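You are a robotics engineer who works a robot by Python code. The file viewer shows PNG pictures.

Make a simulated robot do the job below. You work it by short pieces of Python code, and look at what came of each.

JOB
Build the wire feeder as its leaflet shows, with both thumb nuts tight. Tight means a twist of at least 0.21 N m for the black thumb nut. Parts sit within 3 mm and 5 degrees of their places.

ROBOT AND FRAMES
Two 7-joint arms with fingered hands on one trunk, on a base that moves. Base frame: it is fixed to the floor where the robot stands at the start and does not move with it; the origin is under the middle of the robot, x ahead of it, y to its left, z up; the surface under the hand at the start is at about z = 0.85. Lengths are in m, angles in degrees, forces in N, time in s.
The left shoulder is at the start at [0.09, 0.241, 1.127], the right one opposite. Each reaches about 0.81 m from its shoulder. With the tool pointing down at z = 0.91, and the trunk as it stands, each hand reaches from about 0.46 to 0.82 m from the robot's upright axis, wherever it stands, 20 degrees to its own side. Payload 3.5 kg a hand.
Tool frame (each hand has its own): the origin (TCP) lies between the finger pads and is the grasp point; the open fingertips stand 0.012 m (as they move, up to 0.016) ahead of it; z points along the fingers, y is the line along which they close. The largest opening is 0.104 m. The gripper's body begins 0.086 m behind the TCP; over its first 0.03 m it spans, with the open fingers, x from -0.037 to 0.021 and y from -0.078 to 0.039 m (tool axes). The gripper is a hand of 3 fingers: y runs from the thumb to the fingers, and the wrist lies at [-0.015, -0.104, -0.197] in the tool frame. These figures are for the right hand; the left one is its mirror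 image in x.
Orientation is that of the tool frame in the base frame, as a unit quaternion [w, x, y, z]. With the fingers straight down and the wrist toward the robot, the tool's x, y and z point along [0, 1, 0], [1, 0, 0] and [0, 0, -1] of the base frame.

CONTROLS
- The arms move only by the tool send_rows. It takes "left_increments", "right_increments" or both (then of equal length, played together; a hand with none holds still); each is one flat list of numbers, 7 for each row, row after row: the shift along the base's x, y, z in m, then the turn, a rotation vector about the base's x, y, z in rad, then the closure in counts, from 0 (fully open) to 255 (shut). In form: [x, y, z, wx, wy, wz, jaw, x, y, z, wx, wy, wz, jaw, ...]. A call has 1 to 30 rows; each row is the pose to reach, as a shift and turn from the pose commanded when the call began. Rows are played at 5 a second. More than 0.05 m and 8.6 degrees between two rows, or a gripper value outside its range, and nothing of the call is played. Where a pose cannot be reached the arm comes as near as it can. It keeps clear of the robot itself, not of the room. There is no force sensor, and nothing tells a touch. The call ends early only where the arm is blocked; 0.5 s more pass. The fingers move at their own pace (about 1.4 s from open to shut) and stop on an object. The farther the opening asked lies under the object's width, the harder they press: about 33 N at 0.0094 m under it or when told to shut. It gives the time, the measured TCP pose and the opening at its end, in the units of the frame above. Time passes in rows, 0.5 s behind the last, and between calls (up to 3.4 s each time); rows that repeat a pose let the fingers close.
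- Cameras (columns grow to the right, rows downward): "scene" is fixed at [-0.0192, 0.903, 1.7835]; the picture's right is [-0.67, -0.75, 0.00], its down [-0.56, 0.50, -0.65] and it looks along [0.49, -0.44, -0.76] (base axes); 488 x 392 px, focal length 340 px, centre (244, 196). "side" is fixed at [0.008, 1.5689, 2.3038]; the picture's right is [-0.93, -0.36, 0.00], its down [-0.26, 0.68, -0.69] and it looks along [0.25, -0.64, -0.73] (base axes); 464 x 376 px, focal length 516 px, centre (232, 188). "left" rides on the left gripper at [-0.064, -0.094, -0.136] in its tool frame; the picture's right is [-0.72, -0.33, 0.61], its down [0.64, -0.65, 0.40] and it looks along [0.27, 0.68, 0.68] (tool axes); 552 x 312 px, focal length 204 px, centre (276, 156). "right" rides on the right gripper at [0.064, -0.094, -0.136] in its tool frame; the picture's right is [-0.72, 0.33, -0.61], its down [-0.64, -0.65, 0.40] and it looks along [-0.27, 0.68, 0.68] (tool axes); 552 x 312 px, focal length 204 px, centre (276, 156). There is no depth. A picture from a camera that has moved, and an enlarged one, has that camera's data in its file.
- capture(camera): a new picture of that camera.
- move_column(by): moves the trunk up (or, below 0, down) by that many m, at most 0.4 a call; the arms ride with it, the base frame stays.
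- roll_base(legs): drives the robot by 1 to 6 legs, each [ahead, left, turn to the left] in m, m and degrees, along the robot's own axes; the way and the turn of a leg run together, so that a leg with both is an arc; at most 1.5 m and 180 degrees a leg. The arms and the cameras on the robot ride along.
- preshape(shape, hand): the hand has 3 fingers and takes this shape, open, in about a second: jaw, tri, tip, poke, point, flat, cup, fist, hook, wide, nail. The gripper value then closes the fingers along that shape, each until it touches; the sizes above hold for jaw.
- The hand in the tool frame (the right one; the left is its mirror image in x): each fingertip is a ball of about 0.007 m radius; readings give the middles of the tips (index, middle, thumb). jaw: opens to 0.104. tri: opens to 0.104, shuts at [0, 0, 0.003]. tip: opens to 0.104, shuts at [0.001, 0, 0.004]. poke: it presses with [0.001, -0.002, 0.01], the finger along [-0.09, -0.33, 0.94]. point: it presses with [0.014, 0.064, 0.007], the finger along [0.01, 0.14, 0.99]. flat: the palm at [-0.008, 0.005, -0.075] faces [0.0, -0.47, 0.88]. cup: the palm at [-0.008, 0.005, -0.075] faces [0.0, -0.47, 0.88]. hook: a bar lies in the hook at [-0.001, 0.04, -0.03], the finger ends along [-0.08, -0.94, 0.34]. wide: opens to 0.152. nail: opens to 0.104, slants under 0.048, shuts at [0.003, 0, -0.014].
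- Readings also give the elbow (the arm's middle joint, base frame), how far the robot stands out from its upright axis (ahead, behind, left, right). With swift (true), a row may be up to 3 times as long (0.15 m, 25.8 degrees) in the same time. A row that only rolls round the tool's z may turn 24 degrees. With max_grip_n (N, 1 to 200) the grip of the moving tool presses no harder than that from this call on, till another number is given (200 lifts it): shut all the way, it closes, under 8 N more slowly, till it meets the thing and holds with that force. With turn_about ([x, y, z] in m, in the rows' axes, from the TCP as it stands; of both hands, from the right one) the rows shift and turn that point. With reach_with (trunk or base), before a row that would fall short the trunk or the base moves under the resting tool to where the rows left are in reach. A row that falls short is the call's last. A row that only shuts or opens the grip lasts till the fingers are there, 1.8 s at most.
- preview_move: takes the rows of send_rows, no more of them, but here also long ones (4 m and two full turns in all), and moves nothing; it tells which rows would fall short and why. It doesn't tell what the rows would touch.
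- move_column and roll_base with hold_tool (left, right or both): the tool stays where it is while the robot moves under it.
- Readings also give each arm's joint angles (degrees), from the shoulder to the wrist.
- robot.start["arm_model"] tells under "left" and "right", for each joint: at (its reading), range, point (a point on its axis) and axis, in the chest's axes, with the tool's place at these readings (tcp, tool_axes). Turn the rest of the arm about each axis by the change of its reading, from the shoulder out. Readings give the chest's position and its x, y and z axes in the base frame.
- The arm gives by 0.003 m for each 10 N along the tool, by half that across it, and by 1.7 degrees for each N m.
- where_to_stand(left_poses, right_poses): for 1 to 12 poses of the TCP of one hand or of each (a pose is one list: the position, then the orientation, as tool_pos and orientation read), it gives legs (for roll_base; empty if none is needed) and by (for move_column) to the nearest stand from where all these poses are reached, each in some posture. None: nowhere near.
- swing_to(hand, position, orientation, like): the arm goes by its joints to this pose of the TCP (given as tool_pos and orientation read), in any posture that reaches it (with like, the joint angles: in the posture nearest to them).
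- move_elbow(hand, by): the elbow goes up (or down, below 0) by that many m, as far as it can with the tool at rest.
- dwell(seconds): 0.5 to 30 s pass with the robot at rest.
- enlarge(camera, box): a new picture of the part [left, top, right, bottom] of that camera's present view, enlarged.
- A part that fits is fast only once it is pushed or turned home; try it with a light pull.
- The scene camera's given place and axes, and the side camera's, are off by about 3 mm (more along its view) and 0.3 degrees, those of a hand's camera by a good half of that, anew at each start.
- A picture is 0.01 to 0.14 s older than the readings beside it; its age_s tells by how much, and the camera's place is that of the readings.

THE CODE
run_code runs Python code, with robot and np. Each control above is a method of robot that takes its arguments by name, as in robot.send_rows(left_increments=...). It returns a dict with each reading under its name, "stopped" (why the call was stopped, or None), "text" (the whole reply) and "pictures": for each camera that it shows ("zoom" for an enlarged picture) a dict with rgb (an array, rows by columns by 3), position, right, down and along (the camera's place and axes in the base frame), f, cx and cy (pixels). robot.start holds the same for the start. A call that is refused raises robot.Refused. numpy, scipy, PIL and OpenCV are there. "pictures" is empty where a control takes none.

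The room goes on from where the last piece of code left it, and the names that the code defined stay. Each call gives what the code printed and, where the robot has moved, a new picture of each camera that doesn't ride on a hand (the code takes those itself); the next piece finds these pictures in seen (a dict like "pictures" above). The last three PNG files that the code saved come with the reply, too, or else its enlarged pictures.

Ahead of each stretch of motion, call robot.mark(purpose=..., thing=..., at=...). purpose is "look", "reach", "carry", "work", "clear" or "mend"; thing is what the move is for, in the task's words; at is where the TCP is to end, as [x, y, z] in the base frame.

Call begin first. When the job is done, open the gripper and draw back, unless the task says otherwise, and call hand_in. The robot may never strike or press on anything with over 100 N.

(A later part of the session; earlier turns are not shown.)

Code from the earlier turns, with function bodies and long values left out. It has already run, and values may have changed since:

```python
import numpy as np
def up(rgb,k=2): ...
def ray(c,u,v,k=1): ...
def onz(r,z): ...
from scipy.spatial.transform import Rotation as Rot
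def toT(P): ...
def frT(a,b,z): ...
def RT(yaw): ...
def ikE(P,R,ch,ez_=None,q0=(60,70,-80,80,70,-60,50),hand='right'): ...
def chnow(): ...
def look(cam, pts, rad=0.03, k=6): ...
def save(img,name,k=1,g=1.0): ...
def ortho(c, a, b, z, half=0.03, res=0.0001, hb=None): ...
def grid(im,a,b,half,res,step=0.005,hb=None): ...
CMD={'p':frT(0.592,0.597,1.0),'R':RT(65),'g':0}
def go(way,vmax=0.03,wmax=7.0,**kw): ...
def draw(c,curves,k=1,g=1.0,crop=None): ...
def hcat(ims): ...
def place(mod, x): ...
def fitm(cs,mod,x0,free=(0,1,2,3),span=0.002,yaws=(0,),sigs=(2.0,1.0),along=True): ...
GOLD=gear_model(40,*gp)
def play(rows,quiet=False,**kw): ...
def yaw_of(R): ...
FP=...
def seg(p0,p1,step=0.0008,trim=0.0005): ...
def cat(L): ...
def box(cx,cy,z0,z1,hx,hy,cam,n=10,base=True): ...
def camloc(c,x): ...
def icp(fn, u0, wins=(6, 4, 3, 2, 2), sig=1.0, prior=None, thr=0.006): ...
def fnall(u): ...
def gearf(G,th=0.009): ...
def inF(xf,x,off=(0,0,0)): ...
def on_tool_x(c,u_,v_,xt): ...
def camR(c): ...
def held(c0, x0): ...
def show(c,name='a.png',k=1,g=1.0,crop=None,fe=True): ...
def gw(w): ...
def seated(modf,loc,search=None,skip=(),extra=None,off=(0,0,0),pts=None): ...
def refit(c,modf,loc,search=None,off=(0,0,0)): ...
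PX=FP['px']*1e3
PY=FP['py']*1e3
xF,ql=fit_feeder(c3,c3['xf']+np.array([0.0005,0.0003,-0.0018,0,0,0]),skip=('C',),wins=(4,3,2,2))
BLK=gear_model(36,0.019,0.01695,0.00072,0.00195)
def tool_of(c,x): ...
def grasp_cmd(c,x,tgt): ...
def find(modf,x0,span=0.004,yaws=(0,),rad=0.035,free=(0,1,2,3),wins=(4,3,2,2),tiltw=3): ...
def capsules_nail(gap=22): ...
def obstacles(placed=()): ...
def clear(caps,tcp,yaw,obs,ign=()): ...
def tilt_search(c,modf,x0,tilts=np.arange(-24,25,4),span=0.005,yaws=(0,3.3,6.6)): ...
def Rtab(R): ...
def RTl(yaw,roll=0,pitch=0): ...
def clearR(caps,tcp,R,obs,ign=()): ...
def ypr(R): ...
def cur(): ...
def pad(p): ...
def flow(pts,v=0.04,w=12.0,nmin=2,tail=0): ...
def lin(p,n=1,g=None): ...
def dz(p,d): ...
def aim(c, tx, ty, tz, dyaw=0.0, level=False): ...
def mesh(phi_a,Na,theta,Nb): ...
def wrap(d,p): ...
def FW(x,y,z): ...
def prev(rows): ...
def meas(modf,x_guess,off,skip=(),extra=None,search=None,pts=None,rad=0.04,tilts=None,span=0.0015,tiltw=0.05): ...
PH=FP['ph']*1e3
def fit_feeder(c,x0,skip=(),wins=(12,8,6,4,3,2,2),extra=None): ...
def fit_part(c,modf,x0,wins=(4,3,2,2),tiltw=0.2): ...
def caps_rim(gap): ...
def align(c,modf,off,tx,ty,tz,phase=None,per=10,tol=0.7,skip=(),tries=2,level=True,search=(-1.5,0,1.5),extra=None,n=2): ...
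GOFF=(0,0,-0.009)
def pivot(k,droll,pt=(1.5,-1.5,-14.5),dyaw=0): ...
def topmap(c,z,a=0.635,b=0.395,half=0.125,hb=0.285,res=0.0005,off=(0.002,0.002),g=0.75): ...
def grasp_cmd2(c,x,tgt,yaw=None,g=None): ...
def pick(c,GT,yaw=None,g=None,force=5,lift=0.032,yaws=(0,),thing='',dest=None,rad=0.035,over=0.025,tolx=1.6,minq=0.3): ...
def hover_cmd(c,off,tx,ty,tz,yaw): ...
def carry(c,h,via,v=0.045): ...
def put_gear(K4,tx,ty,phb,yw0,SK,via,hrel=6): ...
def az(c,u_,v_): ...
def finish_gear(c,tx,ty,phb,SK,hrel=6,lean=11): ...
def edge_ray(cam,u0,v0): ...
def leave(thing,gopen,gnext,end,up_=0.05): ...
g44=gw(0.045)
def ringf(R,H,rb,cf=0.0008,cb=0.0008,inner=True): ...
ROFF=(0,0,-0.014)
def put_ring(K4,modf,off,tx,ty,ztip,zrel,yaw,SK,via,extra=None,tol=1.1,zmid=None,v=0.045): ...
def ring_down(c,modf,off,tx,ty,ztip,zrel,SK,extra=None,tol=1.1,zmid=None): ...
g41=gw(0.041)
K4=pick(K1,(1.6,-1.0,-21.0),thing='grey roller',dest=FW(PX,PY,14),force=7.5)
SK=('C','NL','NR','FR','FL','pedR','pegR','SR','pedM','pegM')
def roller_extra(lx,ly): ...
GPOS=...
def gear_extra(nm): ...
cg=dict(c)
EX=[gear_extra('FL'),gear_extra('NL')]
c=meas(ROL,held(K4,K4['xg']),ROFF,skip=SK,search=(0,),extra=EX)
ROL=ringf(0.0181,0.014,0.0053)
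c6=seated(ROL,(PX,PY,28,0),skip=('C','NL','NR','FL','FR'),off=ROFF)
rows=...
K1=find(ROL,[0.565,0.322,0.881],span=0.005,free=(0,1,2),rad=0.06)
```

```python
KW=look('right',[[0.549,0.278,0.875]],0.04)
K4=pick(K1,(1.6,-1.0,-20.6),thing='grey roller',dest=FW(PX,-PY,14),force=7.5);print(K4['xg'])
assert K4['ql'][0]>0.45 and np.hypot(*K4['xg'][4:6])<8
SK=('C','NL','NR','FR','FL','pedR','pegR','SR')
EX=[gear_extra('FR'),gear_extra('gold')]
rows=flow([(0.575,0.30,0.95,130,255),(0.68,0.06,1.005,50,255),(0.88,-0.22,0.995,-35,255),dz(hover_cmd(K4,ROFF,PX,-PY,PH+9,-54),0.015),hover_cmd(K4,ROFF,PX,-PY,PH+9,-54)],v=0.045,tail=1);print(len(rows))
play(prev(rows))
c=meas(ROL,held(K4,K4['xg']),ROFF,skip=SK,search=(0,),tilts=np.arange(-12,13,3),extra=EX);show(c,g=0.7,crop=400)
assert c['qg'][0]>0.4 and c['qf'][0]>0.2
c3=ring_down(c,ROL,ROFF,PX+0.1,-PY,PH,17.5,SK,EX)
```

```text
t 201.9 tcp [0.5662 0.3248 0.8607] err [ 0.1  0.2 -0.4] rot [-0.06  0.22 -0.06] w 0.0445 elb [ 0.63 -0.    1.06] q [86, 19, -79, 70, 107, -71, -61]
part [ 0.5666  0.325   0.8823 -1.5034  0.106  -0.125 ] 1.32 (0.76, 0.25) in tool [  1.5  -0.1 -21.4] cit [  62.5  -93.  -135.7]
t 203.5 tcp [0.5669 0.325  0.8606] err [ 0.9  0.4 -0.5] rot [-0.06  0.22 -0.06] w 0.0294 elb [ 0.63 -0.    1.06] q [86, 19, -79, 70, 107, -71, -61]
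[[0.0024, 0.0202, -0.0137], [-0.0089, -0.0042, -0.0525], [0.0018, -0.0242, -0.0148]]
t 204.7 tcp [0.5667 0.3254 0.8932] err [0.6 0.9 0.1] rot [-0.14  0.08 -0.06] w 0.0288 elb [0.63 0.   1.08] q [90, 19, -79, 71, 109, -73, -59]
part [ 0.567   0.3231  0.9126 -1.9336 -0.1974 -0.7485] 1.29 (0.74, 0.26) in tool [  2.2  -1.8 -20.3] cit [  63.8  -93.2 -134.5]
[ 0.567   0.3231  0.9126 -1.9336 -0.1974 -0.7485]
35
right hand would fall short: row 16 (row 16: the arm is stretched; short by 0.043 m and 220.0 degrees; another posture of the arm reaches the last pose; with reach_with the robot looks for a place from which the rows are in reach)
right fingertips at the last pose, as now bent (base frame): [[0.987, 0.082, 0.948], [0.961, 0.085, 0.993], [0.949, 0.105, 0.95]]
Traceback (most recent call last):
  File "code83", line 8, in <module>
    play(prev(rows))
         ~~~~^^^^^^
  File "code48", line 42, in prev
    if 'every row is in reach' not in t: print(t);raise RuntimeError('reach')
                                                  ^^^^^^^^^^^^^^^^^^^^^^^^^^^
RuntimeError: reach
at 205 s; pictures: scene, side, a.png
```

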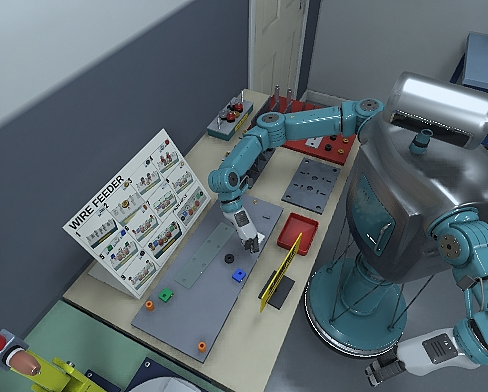

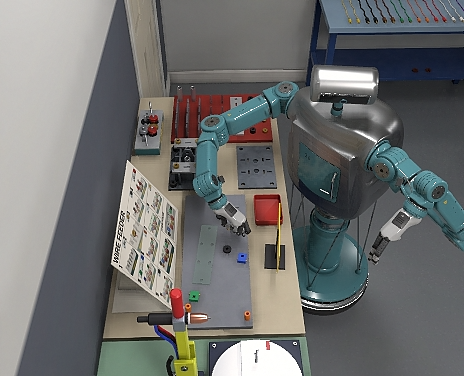

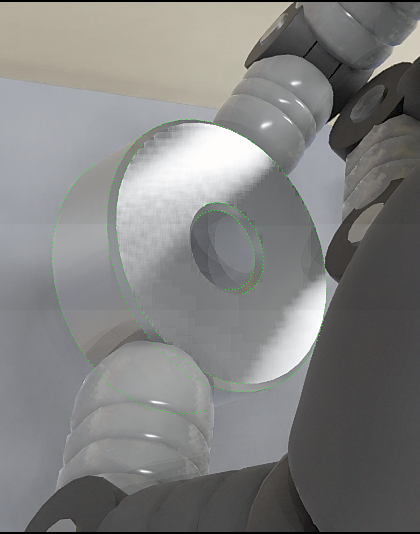

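```python
def flat(rows):
    o=[];last=np.zeros(3)
    for p,R,g in rows:
        rv=Rot.from_matrix(R@CMD['R'].T).as_rotvec();n=np.linalg.norm(rv)
        if n>1e-6:
            alt=rv-2*np.pi*rv/n
            if np.linalg.norm(alt-last)<np.linalg.norm(rv-last): rv=alt
        last=rv
        o+=[float(x) for x in p-CMD['p']]+[float(x) for x in rv]+[float(np.clip(g,0,255))]
    return o
hh=hover_cmd(K4,ROFF,PX,-PY,PH+9,-54)
rows=flow([(0.575,0.30,0.95,127,255),(0.68,0.06,1.005,45,255),(0.88,-0.22,0.995,-33,255),dz(hh,0.02),hh],v=0.045);print(len(rows))
play(prev(rows))
c=meas(ROL,held(K4,K4['xg']),ROFF,skip=SK,search=(0,),tilts=np.arange(-12,13,3),extra=EX);show(c,g=0.7,crop=400)
assert c['qg'][0]>0.4 and c['qf'][0]>0.2
c3=ring_down(c,ROL,ROFF,PX+0.1,-PY,PH,17.5,SK,EX)
```

```text
34
t 212.4 tcp [ 0.9307 -0.2843  0.9353] err [ 0.4  1.7 -0.3] rot [0.   0.   0.01] w 0.0288 elb [ 0.6  -0.31  1.12] q [89, 84, -76, 73, 51, -87, 83]
feeder [ 0.911  -0.2412  0.896   0.2343 -0.0136 -0.0924] (0.4, 0.29) cit [  63.3  -95.2 -135.2]
part in feeder [ 18.44 -39.53  45.53 155.57   0.33   1.23] (0.81, 0.24) in tool [  2.09  -1.72 -20.45]
t 213.1 tcp [ 0.9307 -0.2835  0.9305] err [ 0.3  1.3 -0.3] rot [-0.1  -0.09  0.17] w 0.0288 elb [ 0.6  -0.32  1.12] q [88, 84, -76, 75, 51, -86, 85]
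feeder [ 0.91   -0.2407  0.8966  0.2008 -0.0022  0.0164] (0.36, 0.38) cit [  63.6  -96.4 -136.8]
part in feeder [ 17.94 -37.78  41.39 151.52  -0.02  -0.11] (0.79, 0.23) in tool [  2.08  -1.72 -20.45]
t 214.5 tcp [ 0.9311 -0.2845  0.9075] err [0.3 0.9 0.6] rot [-0.12 -0.19  0.17] w 0.0289 elb [ 0.6  -0.32  1.12] q [85, 84, -77, 74, 51, -83, 88]
feeder [ 0.9112 -0.2412  0.8961  0.1949  0.0156 -0.0522] (0.31, 0.37) cit [  64.6  -95.6 -134.5]
part in feeder [ 18.4  -37.8   17.35 152.77   0.12  -0.12] (0.62, 0.26) in tool [  2.39  -2.17 -21.1 ]
at 215 s; pictures: scene, side, a.png
```

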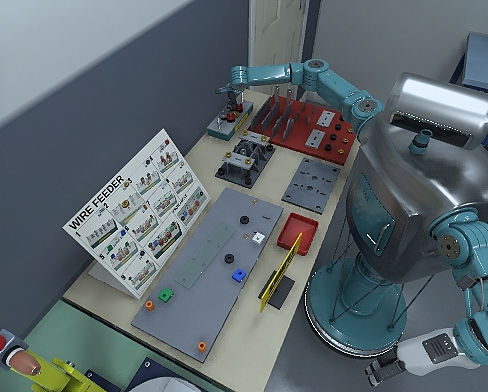

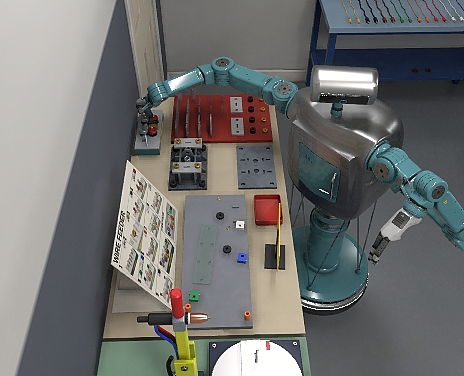

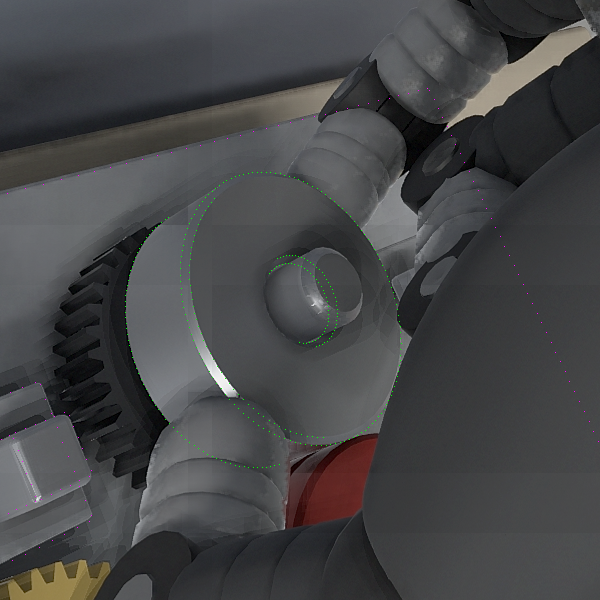

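```python
leave('grey roller',g41,g44,(0.865,-0.24,1.0,-5),up_=0.035)
c6=seated(ROL,(PX,-PY,28,0),skip=('C','NL','NR','FL','FR'),off=ROFF,extra=[gear_extra('gold')])
for lx,ly in [(PX,PY),(-PX,PY),(-PX,-PY)]: refit(dict(c6),ROL,(lx,ly,28,0),off=ROFF)
show(c6,'b.png',g=0.7,crop=450)
save(hcat([up(KW['rgb'],1.5),grid(ortho(KW,0.549,0.278,0.881,0.03,0.0001),0,0,0.03,0.0001)]),'a.png')
```

```text
t 218.7 tcp [ 0.8656 -0.2389  0.9999] err [ 0.6  1.1 -0.1] rot [ 0.16 -0.04  0.17] w 0.0442 elb [ 0.52 -0.38  1.14] q [96, 103, -73, 99, 69, -73, 43]
feeder [ 0.9097 -0.2427  0.8962  0.2478 -0.1726 -0.1247] (0.45, 0.41)
part in feeder [ 16.76 -37.67  15.82  -3.17   0.02   0.52] (0.69, 0.24)
part in feeder [16.73 38.31 16.24  6.5   0.07  0.48] (0.67, 0.17)
part in feeder [-19.31  38.24  15.56  -5.02   0.19   0.35] (0.77, 0.18)
part in feeder [-18.5  -38.03  14.67  -4.03   0.54   0.38] (0.54, 0.31)
at 219 s; pictures: scene, side, b.png, a.png
```

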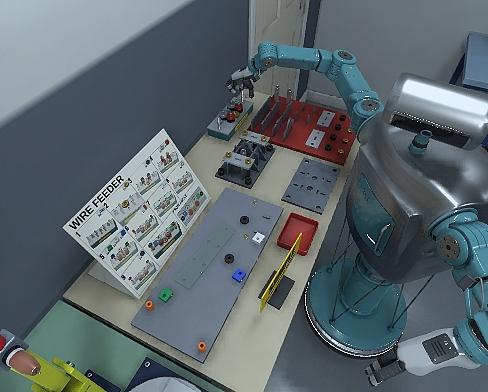

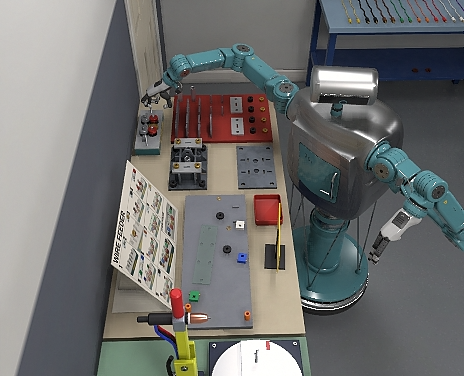

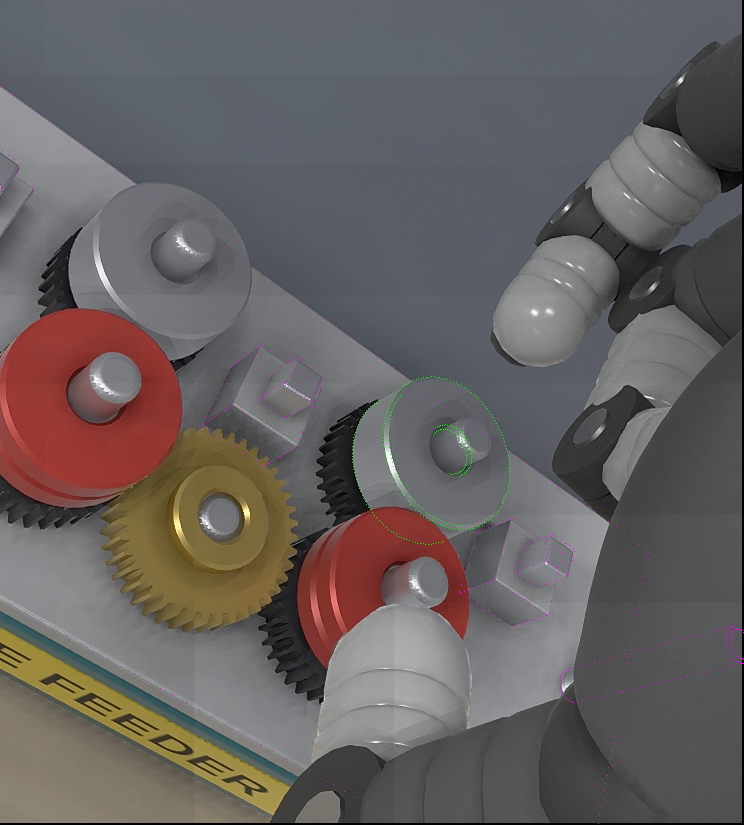

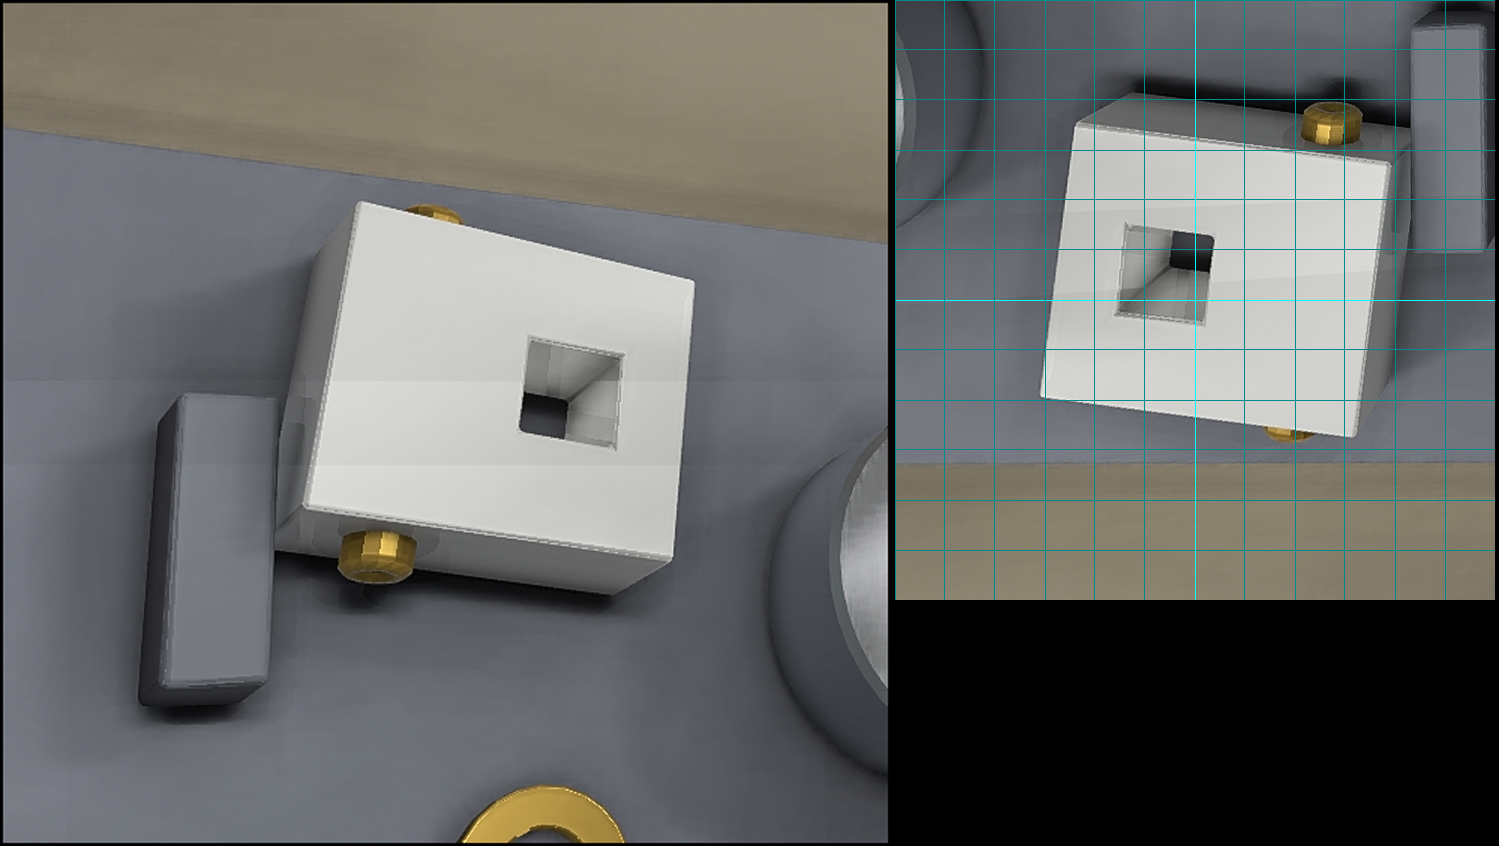

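```python
BPm=dict(xf=0.021,xb=0.011,hw=0.014,H=0.014,hh=0.0044)
def blockf(B=None):
    B=B or BPm
    def f(cam):
        cx=(B['xb']-B['xf'])/2;hx=(B['xb']+B['xf'])/2
        L=[box(cx,0,-B['H'],0,hx,B['hw'],cam,n=30)];h=B['hh']
        for p,q_ in [((h,h),(-h,h)),((-h,h),(-h,-h)),((-h,-h),(h,-h)),((h,-h),(h,h))]: L.append(seg([*p,0],[*q_,0],16))
        return cat(L)
    return f
x0=np.array([0.5517,0.2812,0.881,83,0,0]);x0,s=fitm(KW,blockf()(camloc(KW,x0)),x0,span=0.002,yaws=(-1,0,1),free=(0,1,3));print(x0,s)
ks=list(BPm)
def fnb(u):
    B={k:BPm[k]+v*1e-3 for k,v in zip(ks,u[3:])};x=x0+np.array([u[0]/1e3,u[1]/1e3,0,u[2],0,0])
    return [(KW,*place(blockf(B)(camloc(KW,x0)),x))]
u,ql=icp(fnb,np.zeros(8),wins=(5,4,3,2,2));print(ql,{k:round(BPm[k]*1e3+v,2) for k,v in zip(ks,u[3:])},x0+np.array([u[0]/1e3,u[1]/1e3,0,u[2],0,0]))
xW=x0+np.array([u[0]/1e3,u[1]/1e3,0,u[2],0,0])
for z in (0.872,0.873,0.875): print(z,[np.round(toT(onz(ray(KW,u_,v_,1.5),z))[:2],4) for u_,v_ in [(180,395),(275,399),(160,685),(268,680)]])
print('foot',[np.round(toT(onz(ray(KW,u_,v_,1.5),0.867))[:2],4) for u_,v_ in [(157,425),(139,700)]])
save(draw(KW,[fnb(u)[0][1]],1.5),'a.png')
```

```text
[ 0.5516  0.2809  0.881  82.8793  0.      0.    ] 1.5413241174269854
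(0.79, 0.32) {'xf': np.float64(20.83), 'xb': np.float64(10.9), 'hw': np.float64(13.88), 'H': np.float64(12.36), 'hh': np.float64(4.36)} [ 0.5517  0.2809  0.881  82.7224  0.      0.    ]
0.872 [array([0.5509, 0.2509]), array([0.5507, 0.2583]), array([0.5746, 0.2509]), array([0.5745, 0.2588])]
0.873 [array([0.5512, 0.2507]), array([0.5511, 0.2581]), array([0.5748, 0.2507]), array([0.5747, 0.2585])]
0.875 [array([0.5519, 0.2502]), array([0.5518, 0.2575]), array([0.5752, 0.2503]), array([0.5751, 0.258 ])]
foot [array([0.5519, 0.2503]), array([0.5748, 0.2505])]
at 219 s; pictures: a.png
```

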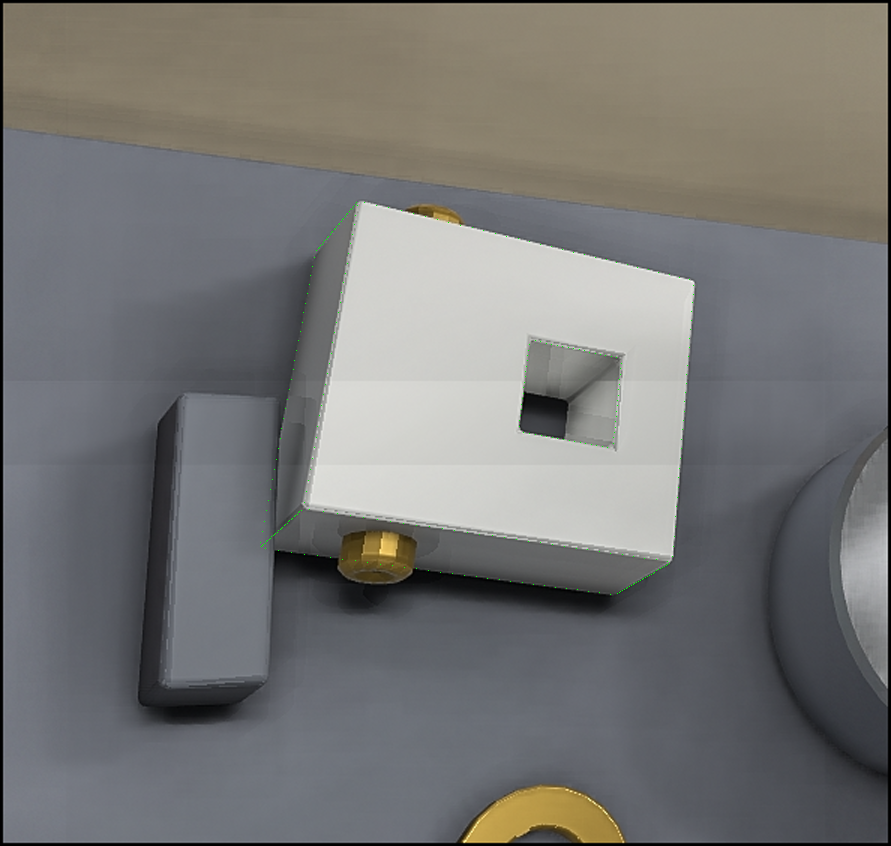

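```python
BPm=dict(xf=0.02105,xb=0.011,hw=0.01402,H=0.0125,hh=0.0044);BLOCK=blockf();BOFF=(0,0,-0.0125)
xW,ql=fit_part(KW,BLOCK,xW+np.array([-0.0005,0.0008,-0.0015,0,0,0]),tiltw=3);print(xW,ql)
g42=gw(0.042);GTW=(-6.3,3.5,-19.1)
h=xW[:3]-toT(RT(82.7)@np.array(GTW)/1000)-np.array([0.0005,0.0025,0])
robot.mark(purpose='reach',thing='white guide',at=frT(*h).tolist())
play(prev(flow([(0.72,-0.02,1.012,32,g42),(0.57,0.22,0.99,78,g42),(h[0],h[1],0.935,82.7,g42),(h[0],h[1],0.895,82.7,g42)],v=0.045,tail=1)))
K1=find(BLOCK,xW,span=0.004,yaws=(-2,0,2),rad=0.045);show(K1,g=0.8,fe=False);
```

```text
[ 0.5511  0.2815  0.8794 82.6635  0.4455  0.0512] (0.86, 0.26)
t 222.6 tcp [0.5429 0.2775 0.8932] err [-1.   1.1 -1.8] rot [-0.16  0.28 -0.17] w 0.0424 elb [ 0.66 -0.09  1.07] q [88, 36, -82, 117, 57, -66, 41]
part [ 0.548   0.2808  0.8787 82.327  -0.0965 -0.4967] 1.42 (0.6, 0.28) in tool [-5.1  3.9 12. ] cit [  64.6  -93.1 -133.2]
at 223 s; pictures: scene, side, a.png
```

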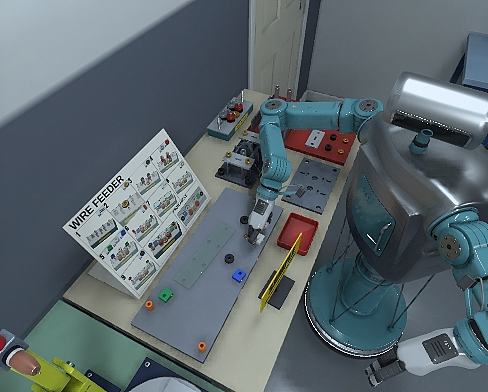

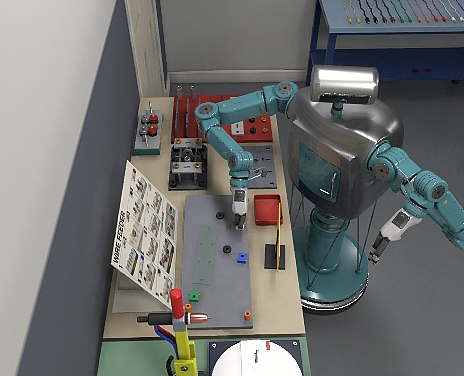

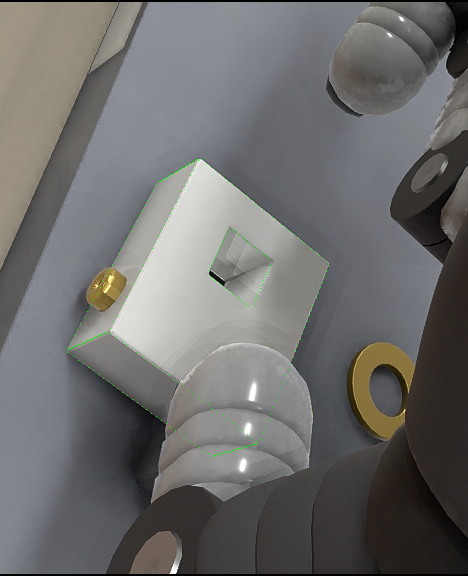

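```python
K4=pick(K1,GTW,yaw=82.5,thing='white guide',dest=FW(13.5,0,14),force=7,lift=0.024,yaws=(-2,0,2));print(K4['xg'])
```

```text
t 224.0 tcp [0.5436 0.278  0.8632] err [ 0.9  1.1 -0.7] rot [-0.08  0.14  0.03] w 0.0424 elb [ 0.65 -0.08  1.06] q [84, 36, -84, 116, 53, -63, 41]
part [ 0.548   0.2798  0.8804 82.2019 -0.798  -0.7763] 1.5 (0.61, 0.3) in tool [ -5.7   2.9 -17.8] cit [  65.8  -93.9 -134.8]
t 226.0 tcp [0.542  0.2774 0.863 ] err [-0.   1.   0.4] rot [-0.08  0.14 -0.08] w 0.0265 elb [ 0.65 -0.08  1.05] q [84, 36, -84, 116, 53, -63, 41]
[[0.0025, 0.0195, -0.0126], [-0.0083, -0.0042, -0.0531], [0.0017, -0.0222, -0.015]]
t 227.0 tcp [0.5415 0.2781 0.887 ] err [-0.5  1.7  0.4] rot [-0.08  0.14 -0.08] w 0.0262 elb [ 0.65 -0.08  1.07] q [87, 36, -83, 116, 56, -65, 41]
part [ 0.5493  0.2826  0.904  82.2568 -0.4327 -0.4414] 1.31 (0.57, 0.49) in tool [ -6.1   4.2 -17.3] cit [  63.   -92.2 -135.3]
[ 0.5493  0.2826  0.904  82.2568 -0.4327 -0.4414]
at 227 s; pictures: scene, side, a.png
```

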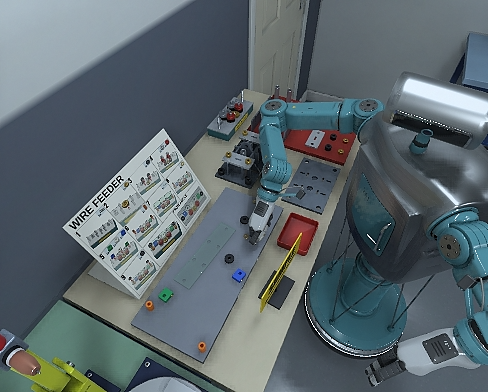

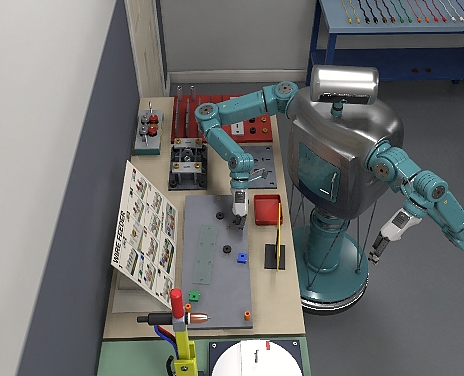

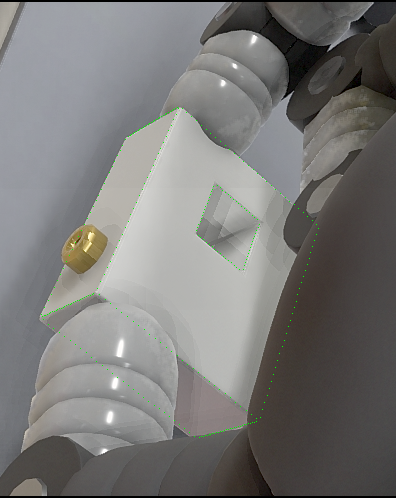

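```python
def blockf(B=None):
    B=B or BPm
    def f(cam):
        cx=(B['xb']-B['xf'])/2;hx=(B['xb']+B['xf'])/2
        L=[box(cx,0,-B['H'],0,hx,B['hw'],cam,n=30)];h=B['hh']
        for p,q_ in [((h,h),(-h,h)),((-h,h),(-h,-h)),((-h,-h),(h,-h)),((h,-h),(h,h))]: L.append(seg([*p,0],[*q_,0],16))
        fx,fy=-np.sign(cam[0])*h,-np.sign(cam[1])*h
        dmax=min(B['H'],2*h*cam[2]/max(abs(cam[0]),abs(cam[1])));L.append(seg([fx,fy,-dmax],[fx,fy,0],14))
        return cat(L)
    return f
BLOCK=blockf();GX=FP['gx']*1e3;GY=FP['gy']*1e3;GZ=FP['gz']*1e3;PZ=FP['pz']*1e3;print(GX,GY,GZ,PZ)
SK=('C','NL','NR','FR','FL','pedM','pegM','SR')
EX=[gear_extra('gold'),gear_extra('NL'),gear_extra('FL')]
yw=cur()[3]-K4['xg'][3]+xF[3]
carry(K4,hover_cmd(K4,BOFF,GX,0,GZ+18,yw),[(0.55,0.255,0.95,76,255),(0.69,0.02,1.003,38,255),(0.87,-0.21,0.995,5,255)],v=0.04)
c=meas(BLOCK,held(K4,K4['xg']),BOFF,skip=SK,search=(-1,0,1),extra=EX);show(c,g=0.8,crop=450);
```

```text
13.468579965063848 77.52668777344688 25.24470921296979 13.935700532777366
t 231.6 tcp [ 0.9216 -0.2366  0.9325] err [-0.3  2.3 -0.5] rot [ 0.06 -0.1   0.27] w 0.0261 elb [ 0.56 -0.36  1.13] q [86, 95, -76, 83, 72, -56, 34]
feeder [ 0.9111 -0.2435  0.8961  0.2468 -0.1396 -0.1759] (0.28, 0.54) cit [  64.4  -93.6 -134.9]
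part in feeder [14.45  0.88 40.95  0.68 -0.32 -0.26] (0.59, 0.43) in tool [ -5.95   3.96 -17.61]
at 232 s; pictures: scene, side, a.png
```

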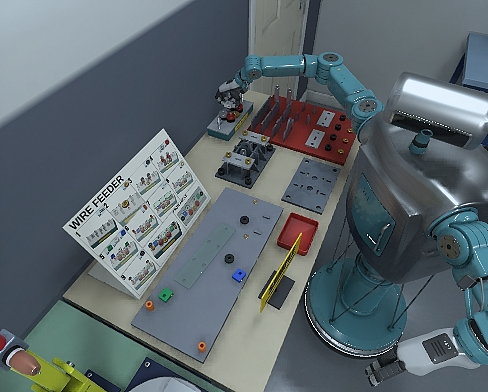

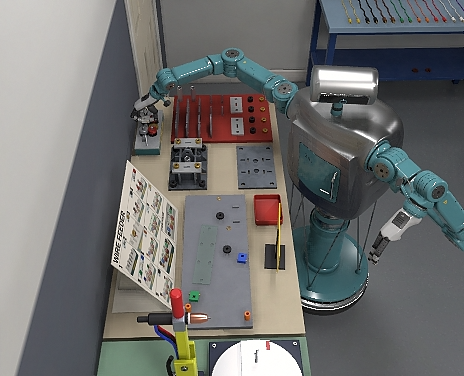

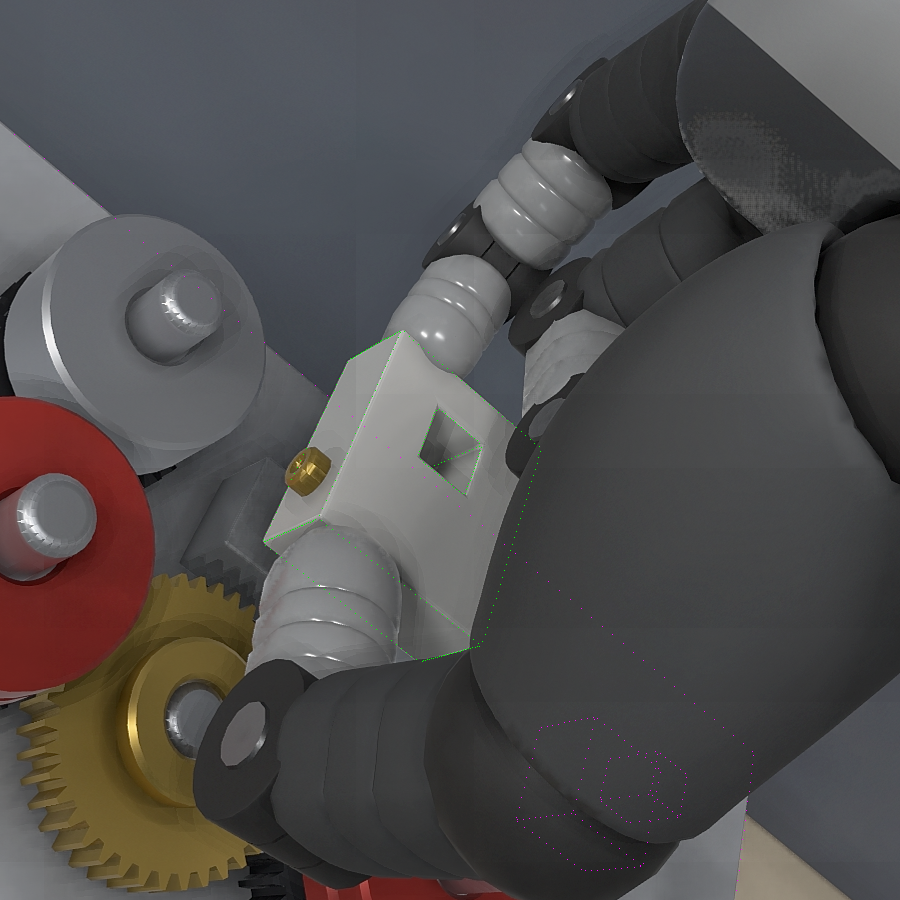

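```python
def block_down(c,ty,SK,EX,dx=0.0):
    tx=GX+dx
    c2=align(c,BLOCK,BOFF,tx,ty,GZ+2.2,phase=0,per=360,tol=0.5,skip=SK,search=(-1,0,1),extra=EX,n=3);show(c2,g=0.8,crop=300)
    assert np.hypot(c2['rel'][0]-tx,c2['rel'][1]-ty)<1.2 and c2['qg'][0]>0.35
    dyw=wrap(0-c2['rel'][3],360)
    go([lin(aim(c2,tx,ty,GZ+0.8,dyw,level=True),1),lin(aim(c2,tx,ty,GZ-5,dyw,level=True),3)])
    c3=meas(BLOCK,held(c2,c2['xg']),BOFF,skip=SK,search=(-1,0,1),extra=EX,span=0.004);show(c3,g=0.8,crop=300)
    return c3
c3=block_down(c,0,SK,EX,dx=0.2)
```

```text
t 232.5 tcp [ 0.9208 -0.2373  0.9185] err [-0.4  2.5 -1. ] rot [ 0.02 -0.17  0.12] w 0.0261 elb [ 0.56 -0.36  1.13] q [84, 95, -77, 83, 72, -54, 36]
feeder [ 0.9116 -0.2435  0.8951  0.2984  0.0168 -0.1127] (0.29, 0.52) cit [  63.6  -93.2 -134.7]
part in feeder [12.98 -0.11 27.43 -0.43  0.1   0.19] (0.54, 0.43) in tool [ -5.85   3.83 -17.79]
t 233.7 tcp [ 0.9216 -0.2377  0.9113] err [-0.3  2.  -1. ] rot [ 0.28 -0.    0.11] w 0.0261 elb [ 0.56 -0.36  1.13] q [83, 95, -78, 83, 72, -53, 35]
feeder [ 0.911  -0.2421  0.8962  0.2419 -0.1265 -0.1249] (0.26, 0.54) cit [  65.8  -94.3 -135.7]
part in feeder [13.6  -0.47 20.62  0.08  0.03  0.05] (0.55, 0.49) in tool [ -5.89   3.89 -17.72]
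at 234 s; pictures: scene, side, a.png
```

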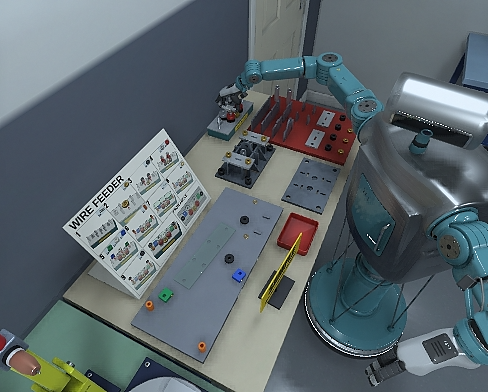

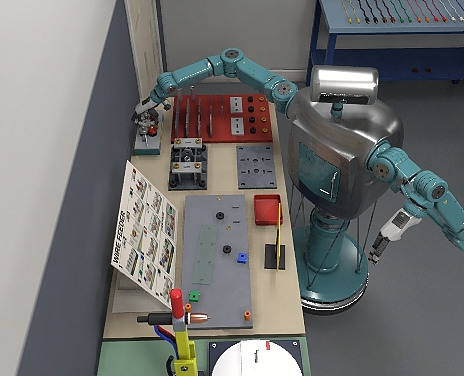

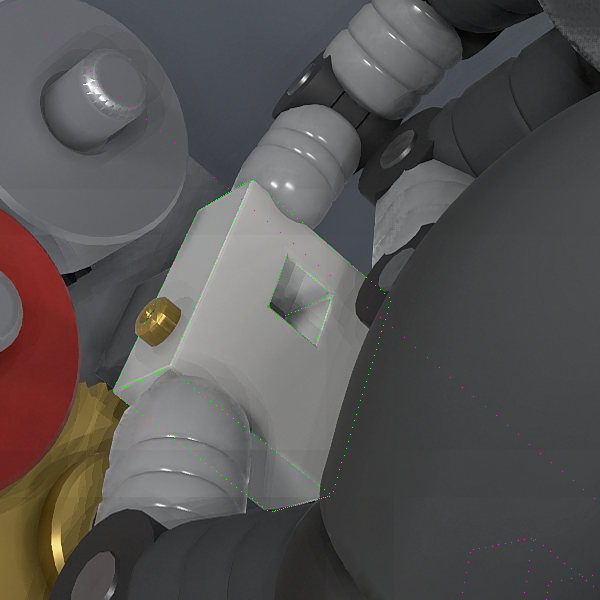

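```python
go([lin(aim(c3,GX+0.2,-0.2,PZ-0.3,0),3)])
c4=meas(BLOCK,held(c3,c3['xg']),BOFF,skip=SK,search=(-1,0,1),extra=EX,span=0.003);show(c4,g=0.8,crop=300)
assert c4['rel'][2]<PZ+2.5
g38=gw(0.037)
leave('white guide',g38,g42,(0.875,-0.225,1.0,12),up_=0.04)
c6=seated(BLOCK,(GX,0,PZ+12.5,0),skip=('C','NL','NR','FL','FR','pedM','pegM'),off=BOFF,extra=EX);show(c6,'b.png',g=0.8,crop=300);
```

```text
t 234.7 tcp [ 0.9225 -0.236   0.9045] err [ 0.5  3.4 -0.8] rot [ 0.28 -0.    0.11] w 0.0262 elb [ 0.56 -0.36  1.13] q [83, 95, -78, 83, 72, -52, 36]
feeder [ 0.9102 -0.2424  0.8963  0.2773 -0.008  -0.0915] (0.28, 0.52) cit [  63.9  -96.  -136.3]
part in feeder [13.33  0.1  14.24 -0.14 -0.29  0.2 ] (0.55, 0.48) in tool [ -5.82   3.81 -17.94]
t 237.9 tcp [ 0.8753 -0.2243  1.0005] err [0.3 0.7 0.5] rot [ 0.31 -0.19 -0.09] w 0.0415 elb [ 0.53 -0.38  1.14] q [94, 102, -72, 94, 79, -66, 21]
feeder [ 0.9127 -0.2435  0.8955  0.1685 -0.1707 -0.3603] (0.3, 0.49)
part in feeder [12.92  0.26 14.5  -0.2  -0.32 -0.1 ] (0.72, 0.25)
at 238 s; pictures: scene, side, a.png, b.png
```

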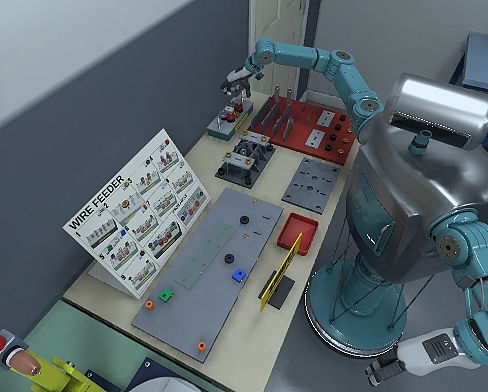

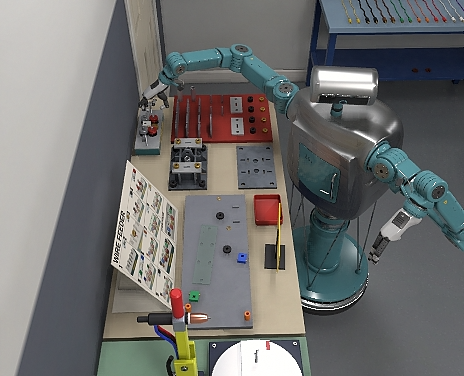

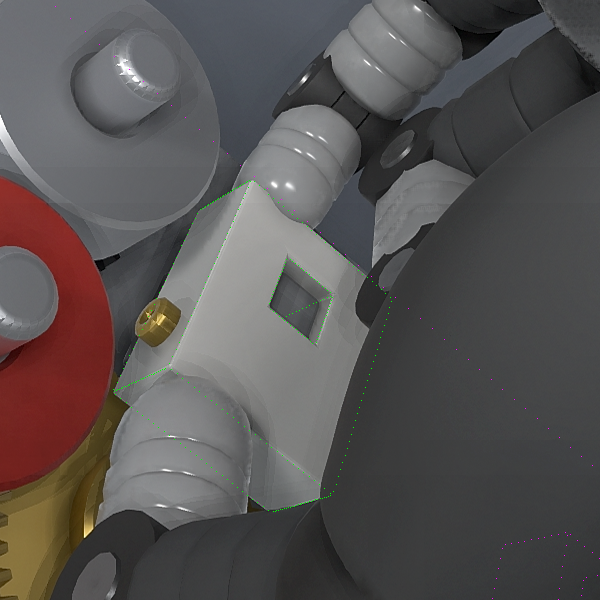

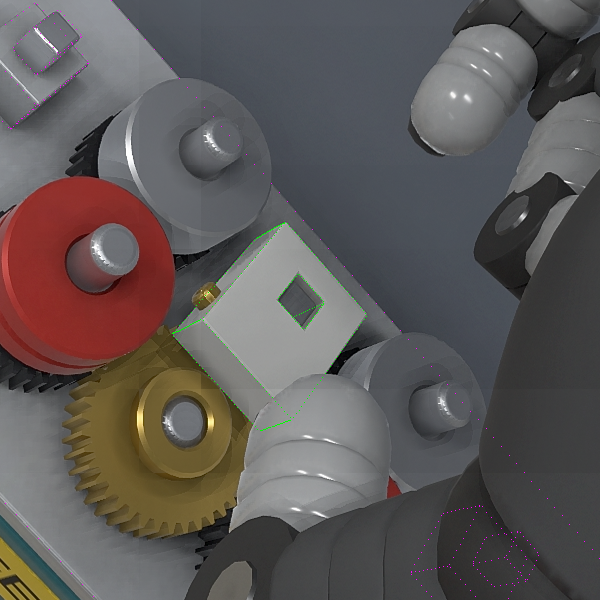

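```python
ch=chnow()
for P,yw,q0_ in [((0.545,0.419,0.863),83,(88,20,-80,80,65,-60,25)),((0.675,0.19,0.863),175,(90,30,-80,70,115,-100,-100)),((0.675,0.19,0.863),-5,(90,45,-85,105,40,-100,105))]:
    print(yw,ikE(frT(*P),RT(yw),ch,1.08,q0=q0_))
GTB=(1.7,-6.7,-19.3)
robot.mark(purpose='reach',thing='blue guide',at=frT(0.545,0.419,0.861).tolist())
play(prev(flow([(0.72,0.03,1.012,42,g42),(0.57,0.35,0.99,80,g42),(0.546,0.418,0.935,83,g42),(0.546,0.418,0.897,83,g42)],v=0.045,tail=1)))
K1=find(BLOCK,[0.544,0.413,0.8795,-97],span=0.005,yaws=(-4,-2,0,2,4),rad=0.045);show(K1,g=0.8,fe=False);
```

```text
83 (array([ 92.23  ,  10.3703, -89.8704,  79.122 ,  62.8524, -54.1515,  32.1208]), np.float64(2.2049436834744058e-07), array([0.6087, 0.0412, 1.0797]))
175 (array([  90.7657,   29.7911,  -83.0113,   58.918 ,  116.8709,  -97.2845, -105.2863]), np.float64(1.27780920886119e-06), array([ 0.6517, -0.0519,  1.0802]))
-5 (array([  91.2425,   35.4017,  -90.6195,  109.7595,   47.3162, -104.3903,  115.9683]), np.float64(1.461386294723008e-06), array([ 0.658 , -0.0807,  1.081 ]))
t 242.2 tcp [0.5467 0.4217 0.8958] err [ 0.7  3.7 -1.2] rot [-0.33  0.09  0.11] w 0.0415 elb [0.61 0.05 1.08] q [91, 10, -83, 80, 63, -61, 29]
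part [   0.544     0.4133    0.8799 -101.0364   -0.5626   -0.0808] 1.57 (0.7, 0.26) in tool [ 0.5 -7.5 16. ] cit [  65.4  -95.  -135.2]
at 242 s; pictures: scene, side, a.png
```

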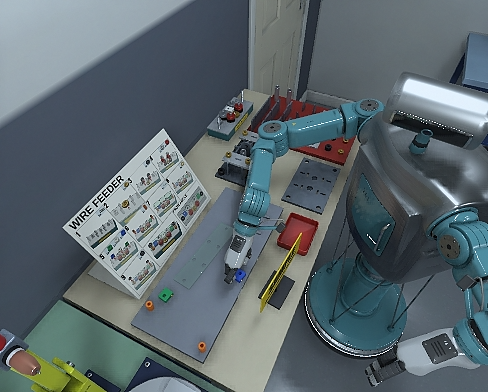

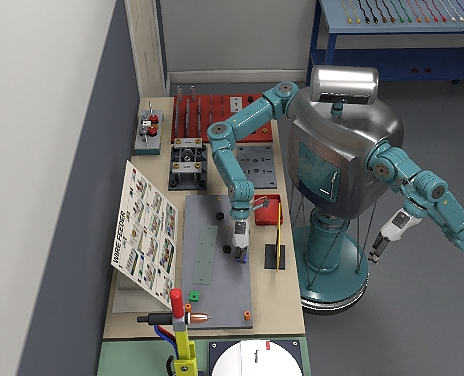

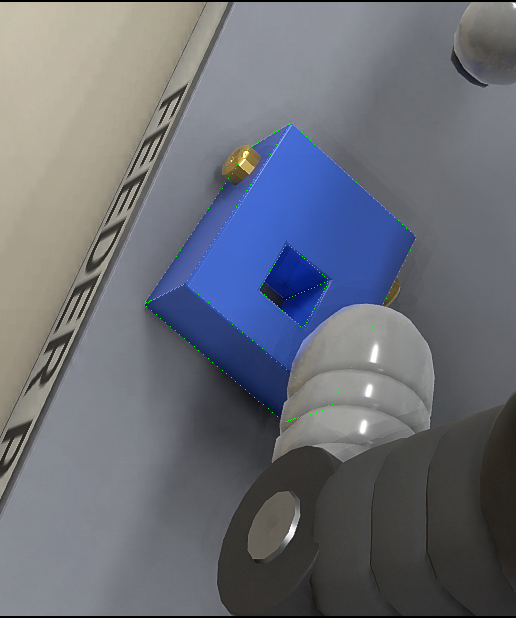

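```python
K4=pick(K1,GTB,yaw=79,thing='blue guide',dest=np.array([0.675,0.19,0.863]),force=7,lift=0.024,yaws=(-2,0,2));print(K4['xg'])
assert K4['ql'][0]>0.4 and np.hypot(*K4['xg'][4:6])<5
z0=cur()[2]-0.024
play(prev(flow([(0.575,0.36,0.915,100,255),(0.66,0.215,0.915,160,255),(0.675,0.19,0.895,177,255),(0.675,0.19,z0+0.008,178,255)],v=0.04)))
K5=find(BLOCK,held(K4,K4['xg'])(robot.capture(camera='right')['pictures']['right']),span=0.002,yaws=(-2,0,2),rad=0.04,tiltw=0.05);show(K5,g=0.8,fe=False)
assert K5['ql'][0]>0.4
go([lin(dz(cur(),-(K5['xg'][2]-0.8795)-0.0005),3)])
go([lin(cur(),1,g42)],quiet=True)
robot.mark(purpose='reach',thing='blue guide',at=frT(0.675,0.19,0.861).tolist())
k=cur()
rows=flow([(k[0],k[1],k[2]+0.022,176,g42)],v=0.015,nmin=2)
play(rows,quiet=True)
k=cur();yb=K5['xg'][3]
n=10;rows=[(frT(k[0],k[1],k[2]+0.008*min(1,(i+1)/2)*0),RT(k[3]+(yb-k[3])*s),g42) for i,s in enumerate(np.cumsum([0.5,0.9,1,1,1,1,1,1,0.9,0.5])/8.8)]
print(np.round([yaw_of(r_[1]) for r_ in rows]))
play(prev(rows))
K1=find(BLOCK,np.r_[K5['xg'][:2],0.8795,yb],span=0.005,yaws=(-4,-2,0,2,4),rad=0.045);show(K1,'b.png',g=0.8,fe=False);
```

```text
t 243.5 tcp [0.5474 0.4182 0.8609] err [-0.2  1.3 -0.8] rot [-0.14 -0.08  0.08] w 0.0415 elb [0.61 0.04 1.06] q [88, 10, -84, 80, 56, -59, 35]
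part [   0.5441    0.4134    0.8814 -101.1327   -0.4902   -0.3941] 1.61 (0.7, 0.38) in tool [  1.8  -5.7 -19.4] cit [  64.5  -92.8 -136.8]
t 244.7 tcp [0.5476 0.4182 0.8612] err [ 0.   1.3 -0.5] rot [-0.14 -0.08  0.08] w 0.029 elb [0.61 0.04 1.06] q [88, 10, -84, 80, 56, -59, 35]
[[0.0027, 0.0201, -0.014], [-0.0086, -0.0043, -0.0504], [0.0018, -0.0227, -0.0158]]
t 245.7 tcp [0.5469 0.4181 0.8846] err [-0.6  1.3 -1.1] rot [-0.14 -0.08  0.08] w 0.0268 elb [0.61 0.04 1.07] q [90, 10, -83, 81, 58, -62, 35]
part [   0.5445    0.4121    0.9035 -101.6224   -0.3776   -0.6057] 1.52 (0.69, 0.26) in tool [  2.4  -6.7 -18.9] cit [  62.8  -93.1 -135.5]
[   0.5445    0.4121    0.9035 -101.6224   -0.3776   -0.6057]
t 249.5 tcp [0.6766 0.191  0.8693] err [ 1.6  1.  -0.4] rot [0.19 0.12 0.12] w 0.0271 elb [ 0.65 -0.04  1.07] q [87, 28, -73, 57, 110, -104, -106]
part [ 0.6823  0.1913  0.8872 -2.6011  1.1583 -0.0587] 1.4 (0.62, 0.46) in tool [  2.2  -6.2 -18.3] cit [  61.3  -92.8 -135.1]
t 250.6 tcp [0.6743 0.1915 0.8612] err [-0.7  1.5 -0.4] rot [ 0.1   0.06 -0.04] w 0.0271 elb [ 0.65 -0.04  1.07] q [86, 28, -73, 57, 109, -103, -107]
[166. 148. 127. 107.  87.  66.  46.  26.   8.  -3.]
t 255.6 tcp [0.6752 0.1915 0.8837] err [0.2 1.5 0.1] rot [ 0.44 -0.26 -0.01] w 0.042 elb [ 0.65 -0.08  1.05] q [83, 36, -77, 112, 41, -111, 107]
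part [ 0.6767  0.1882  0.8799 -2.2465 -0.6663 -0.0272] 1.18 (0.71, 0.29) in tool [-3.5  3.4  2.7] cit [  64.3  -95.2 -134.4]
at 256 s; pictures: scene, side, a.png, b.png
```

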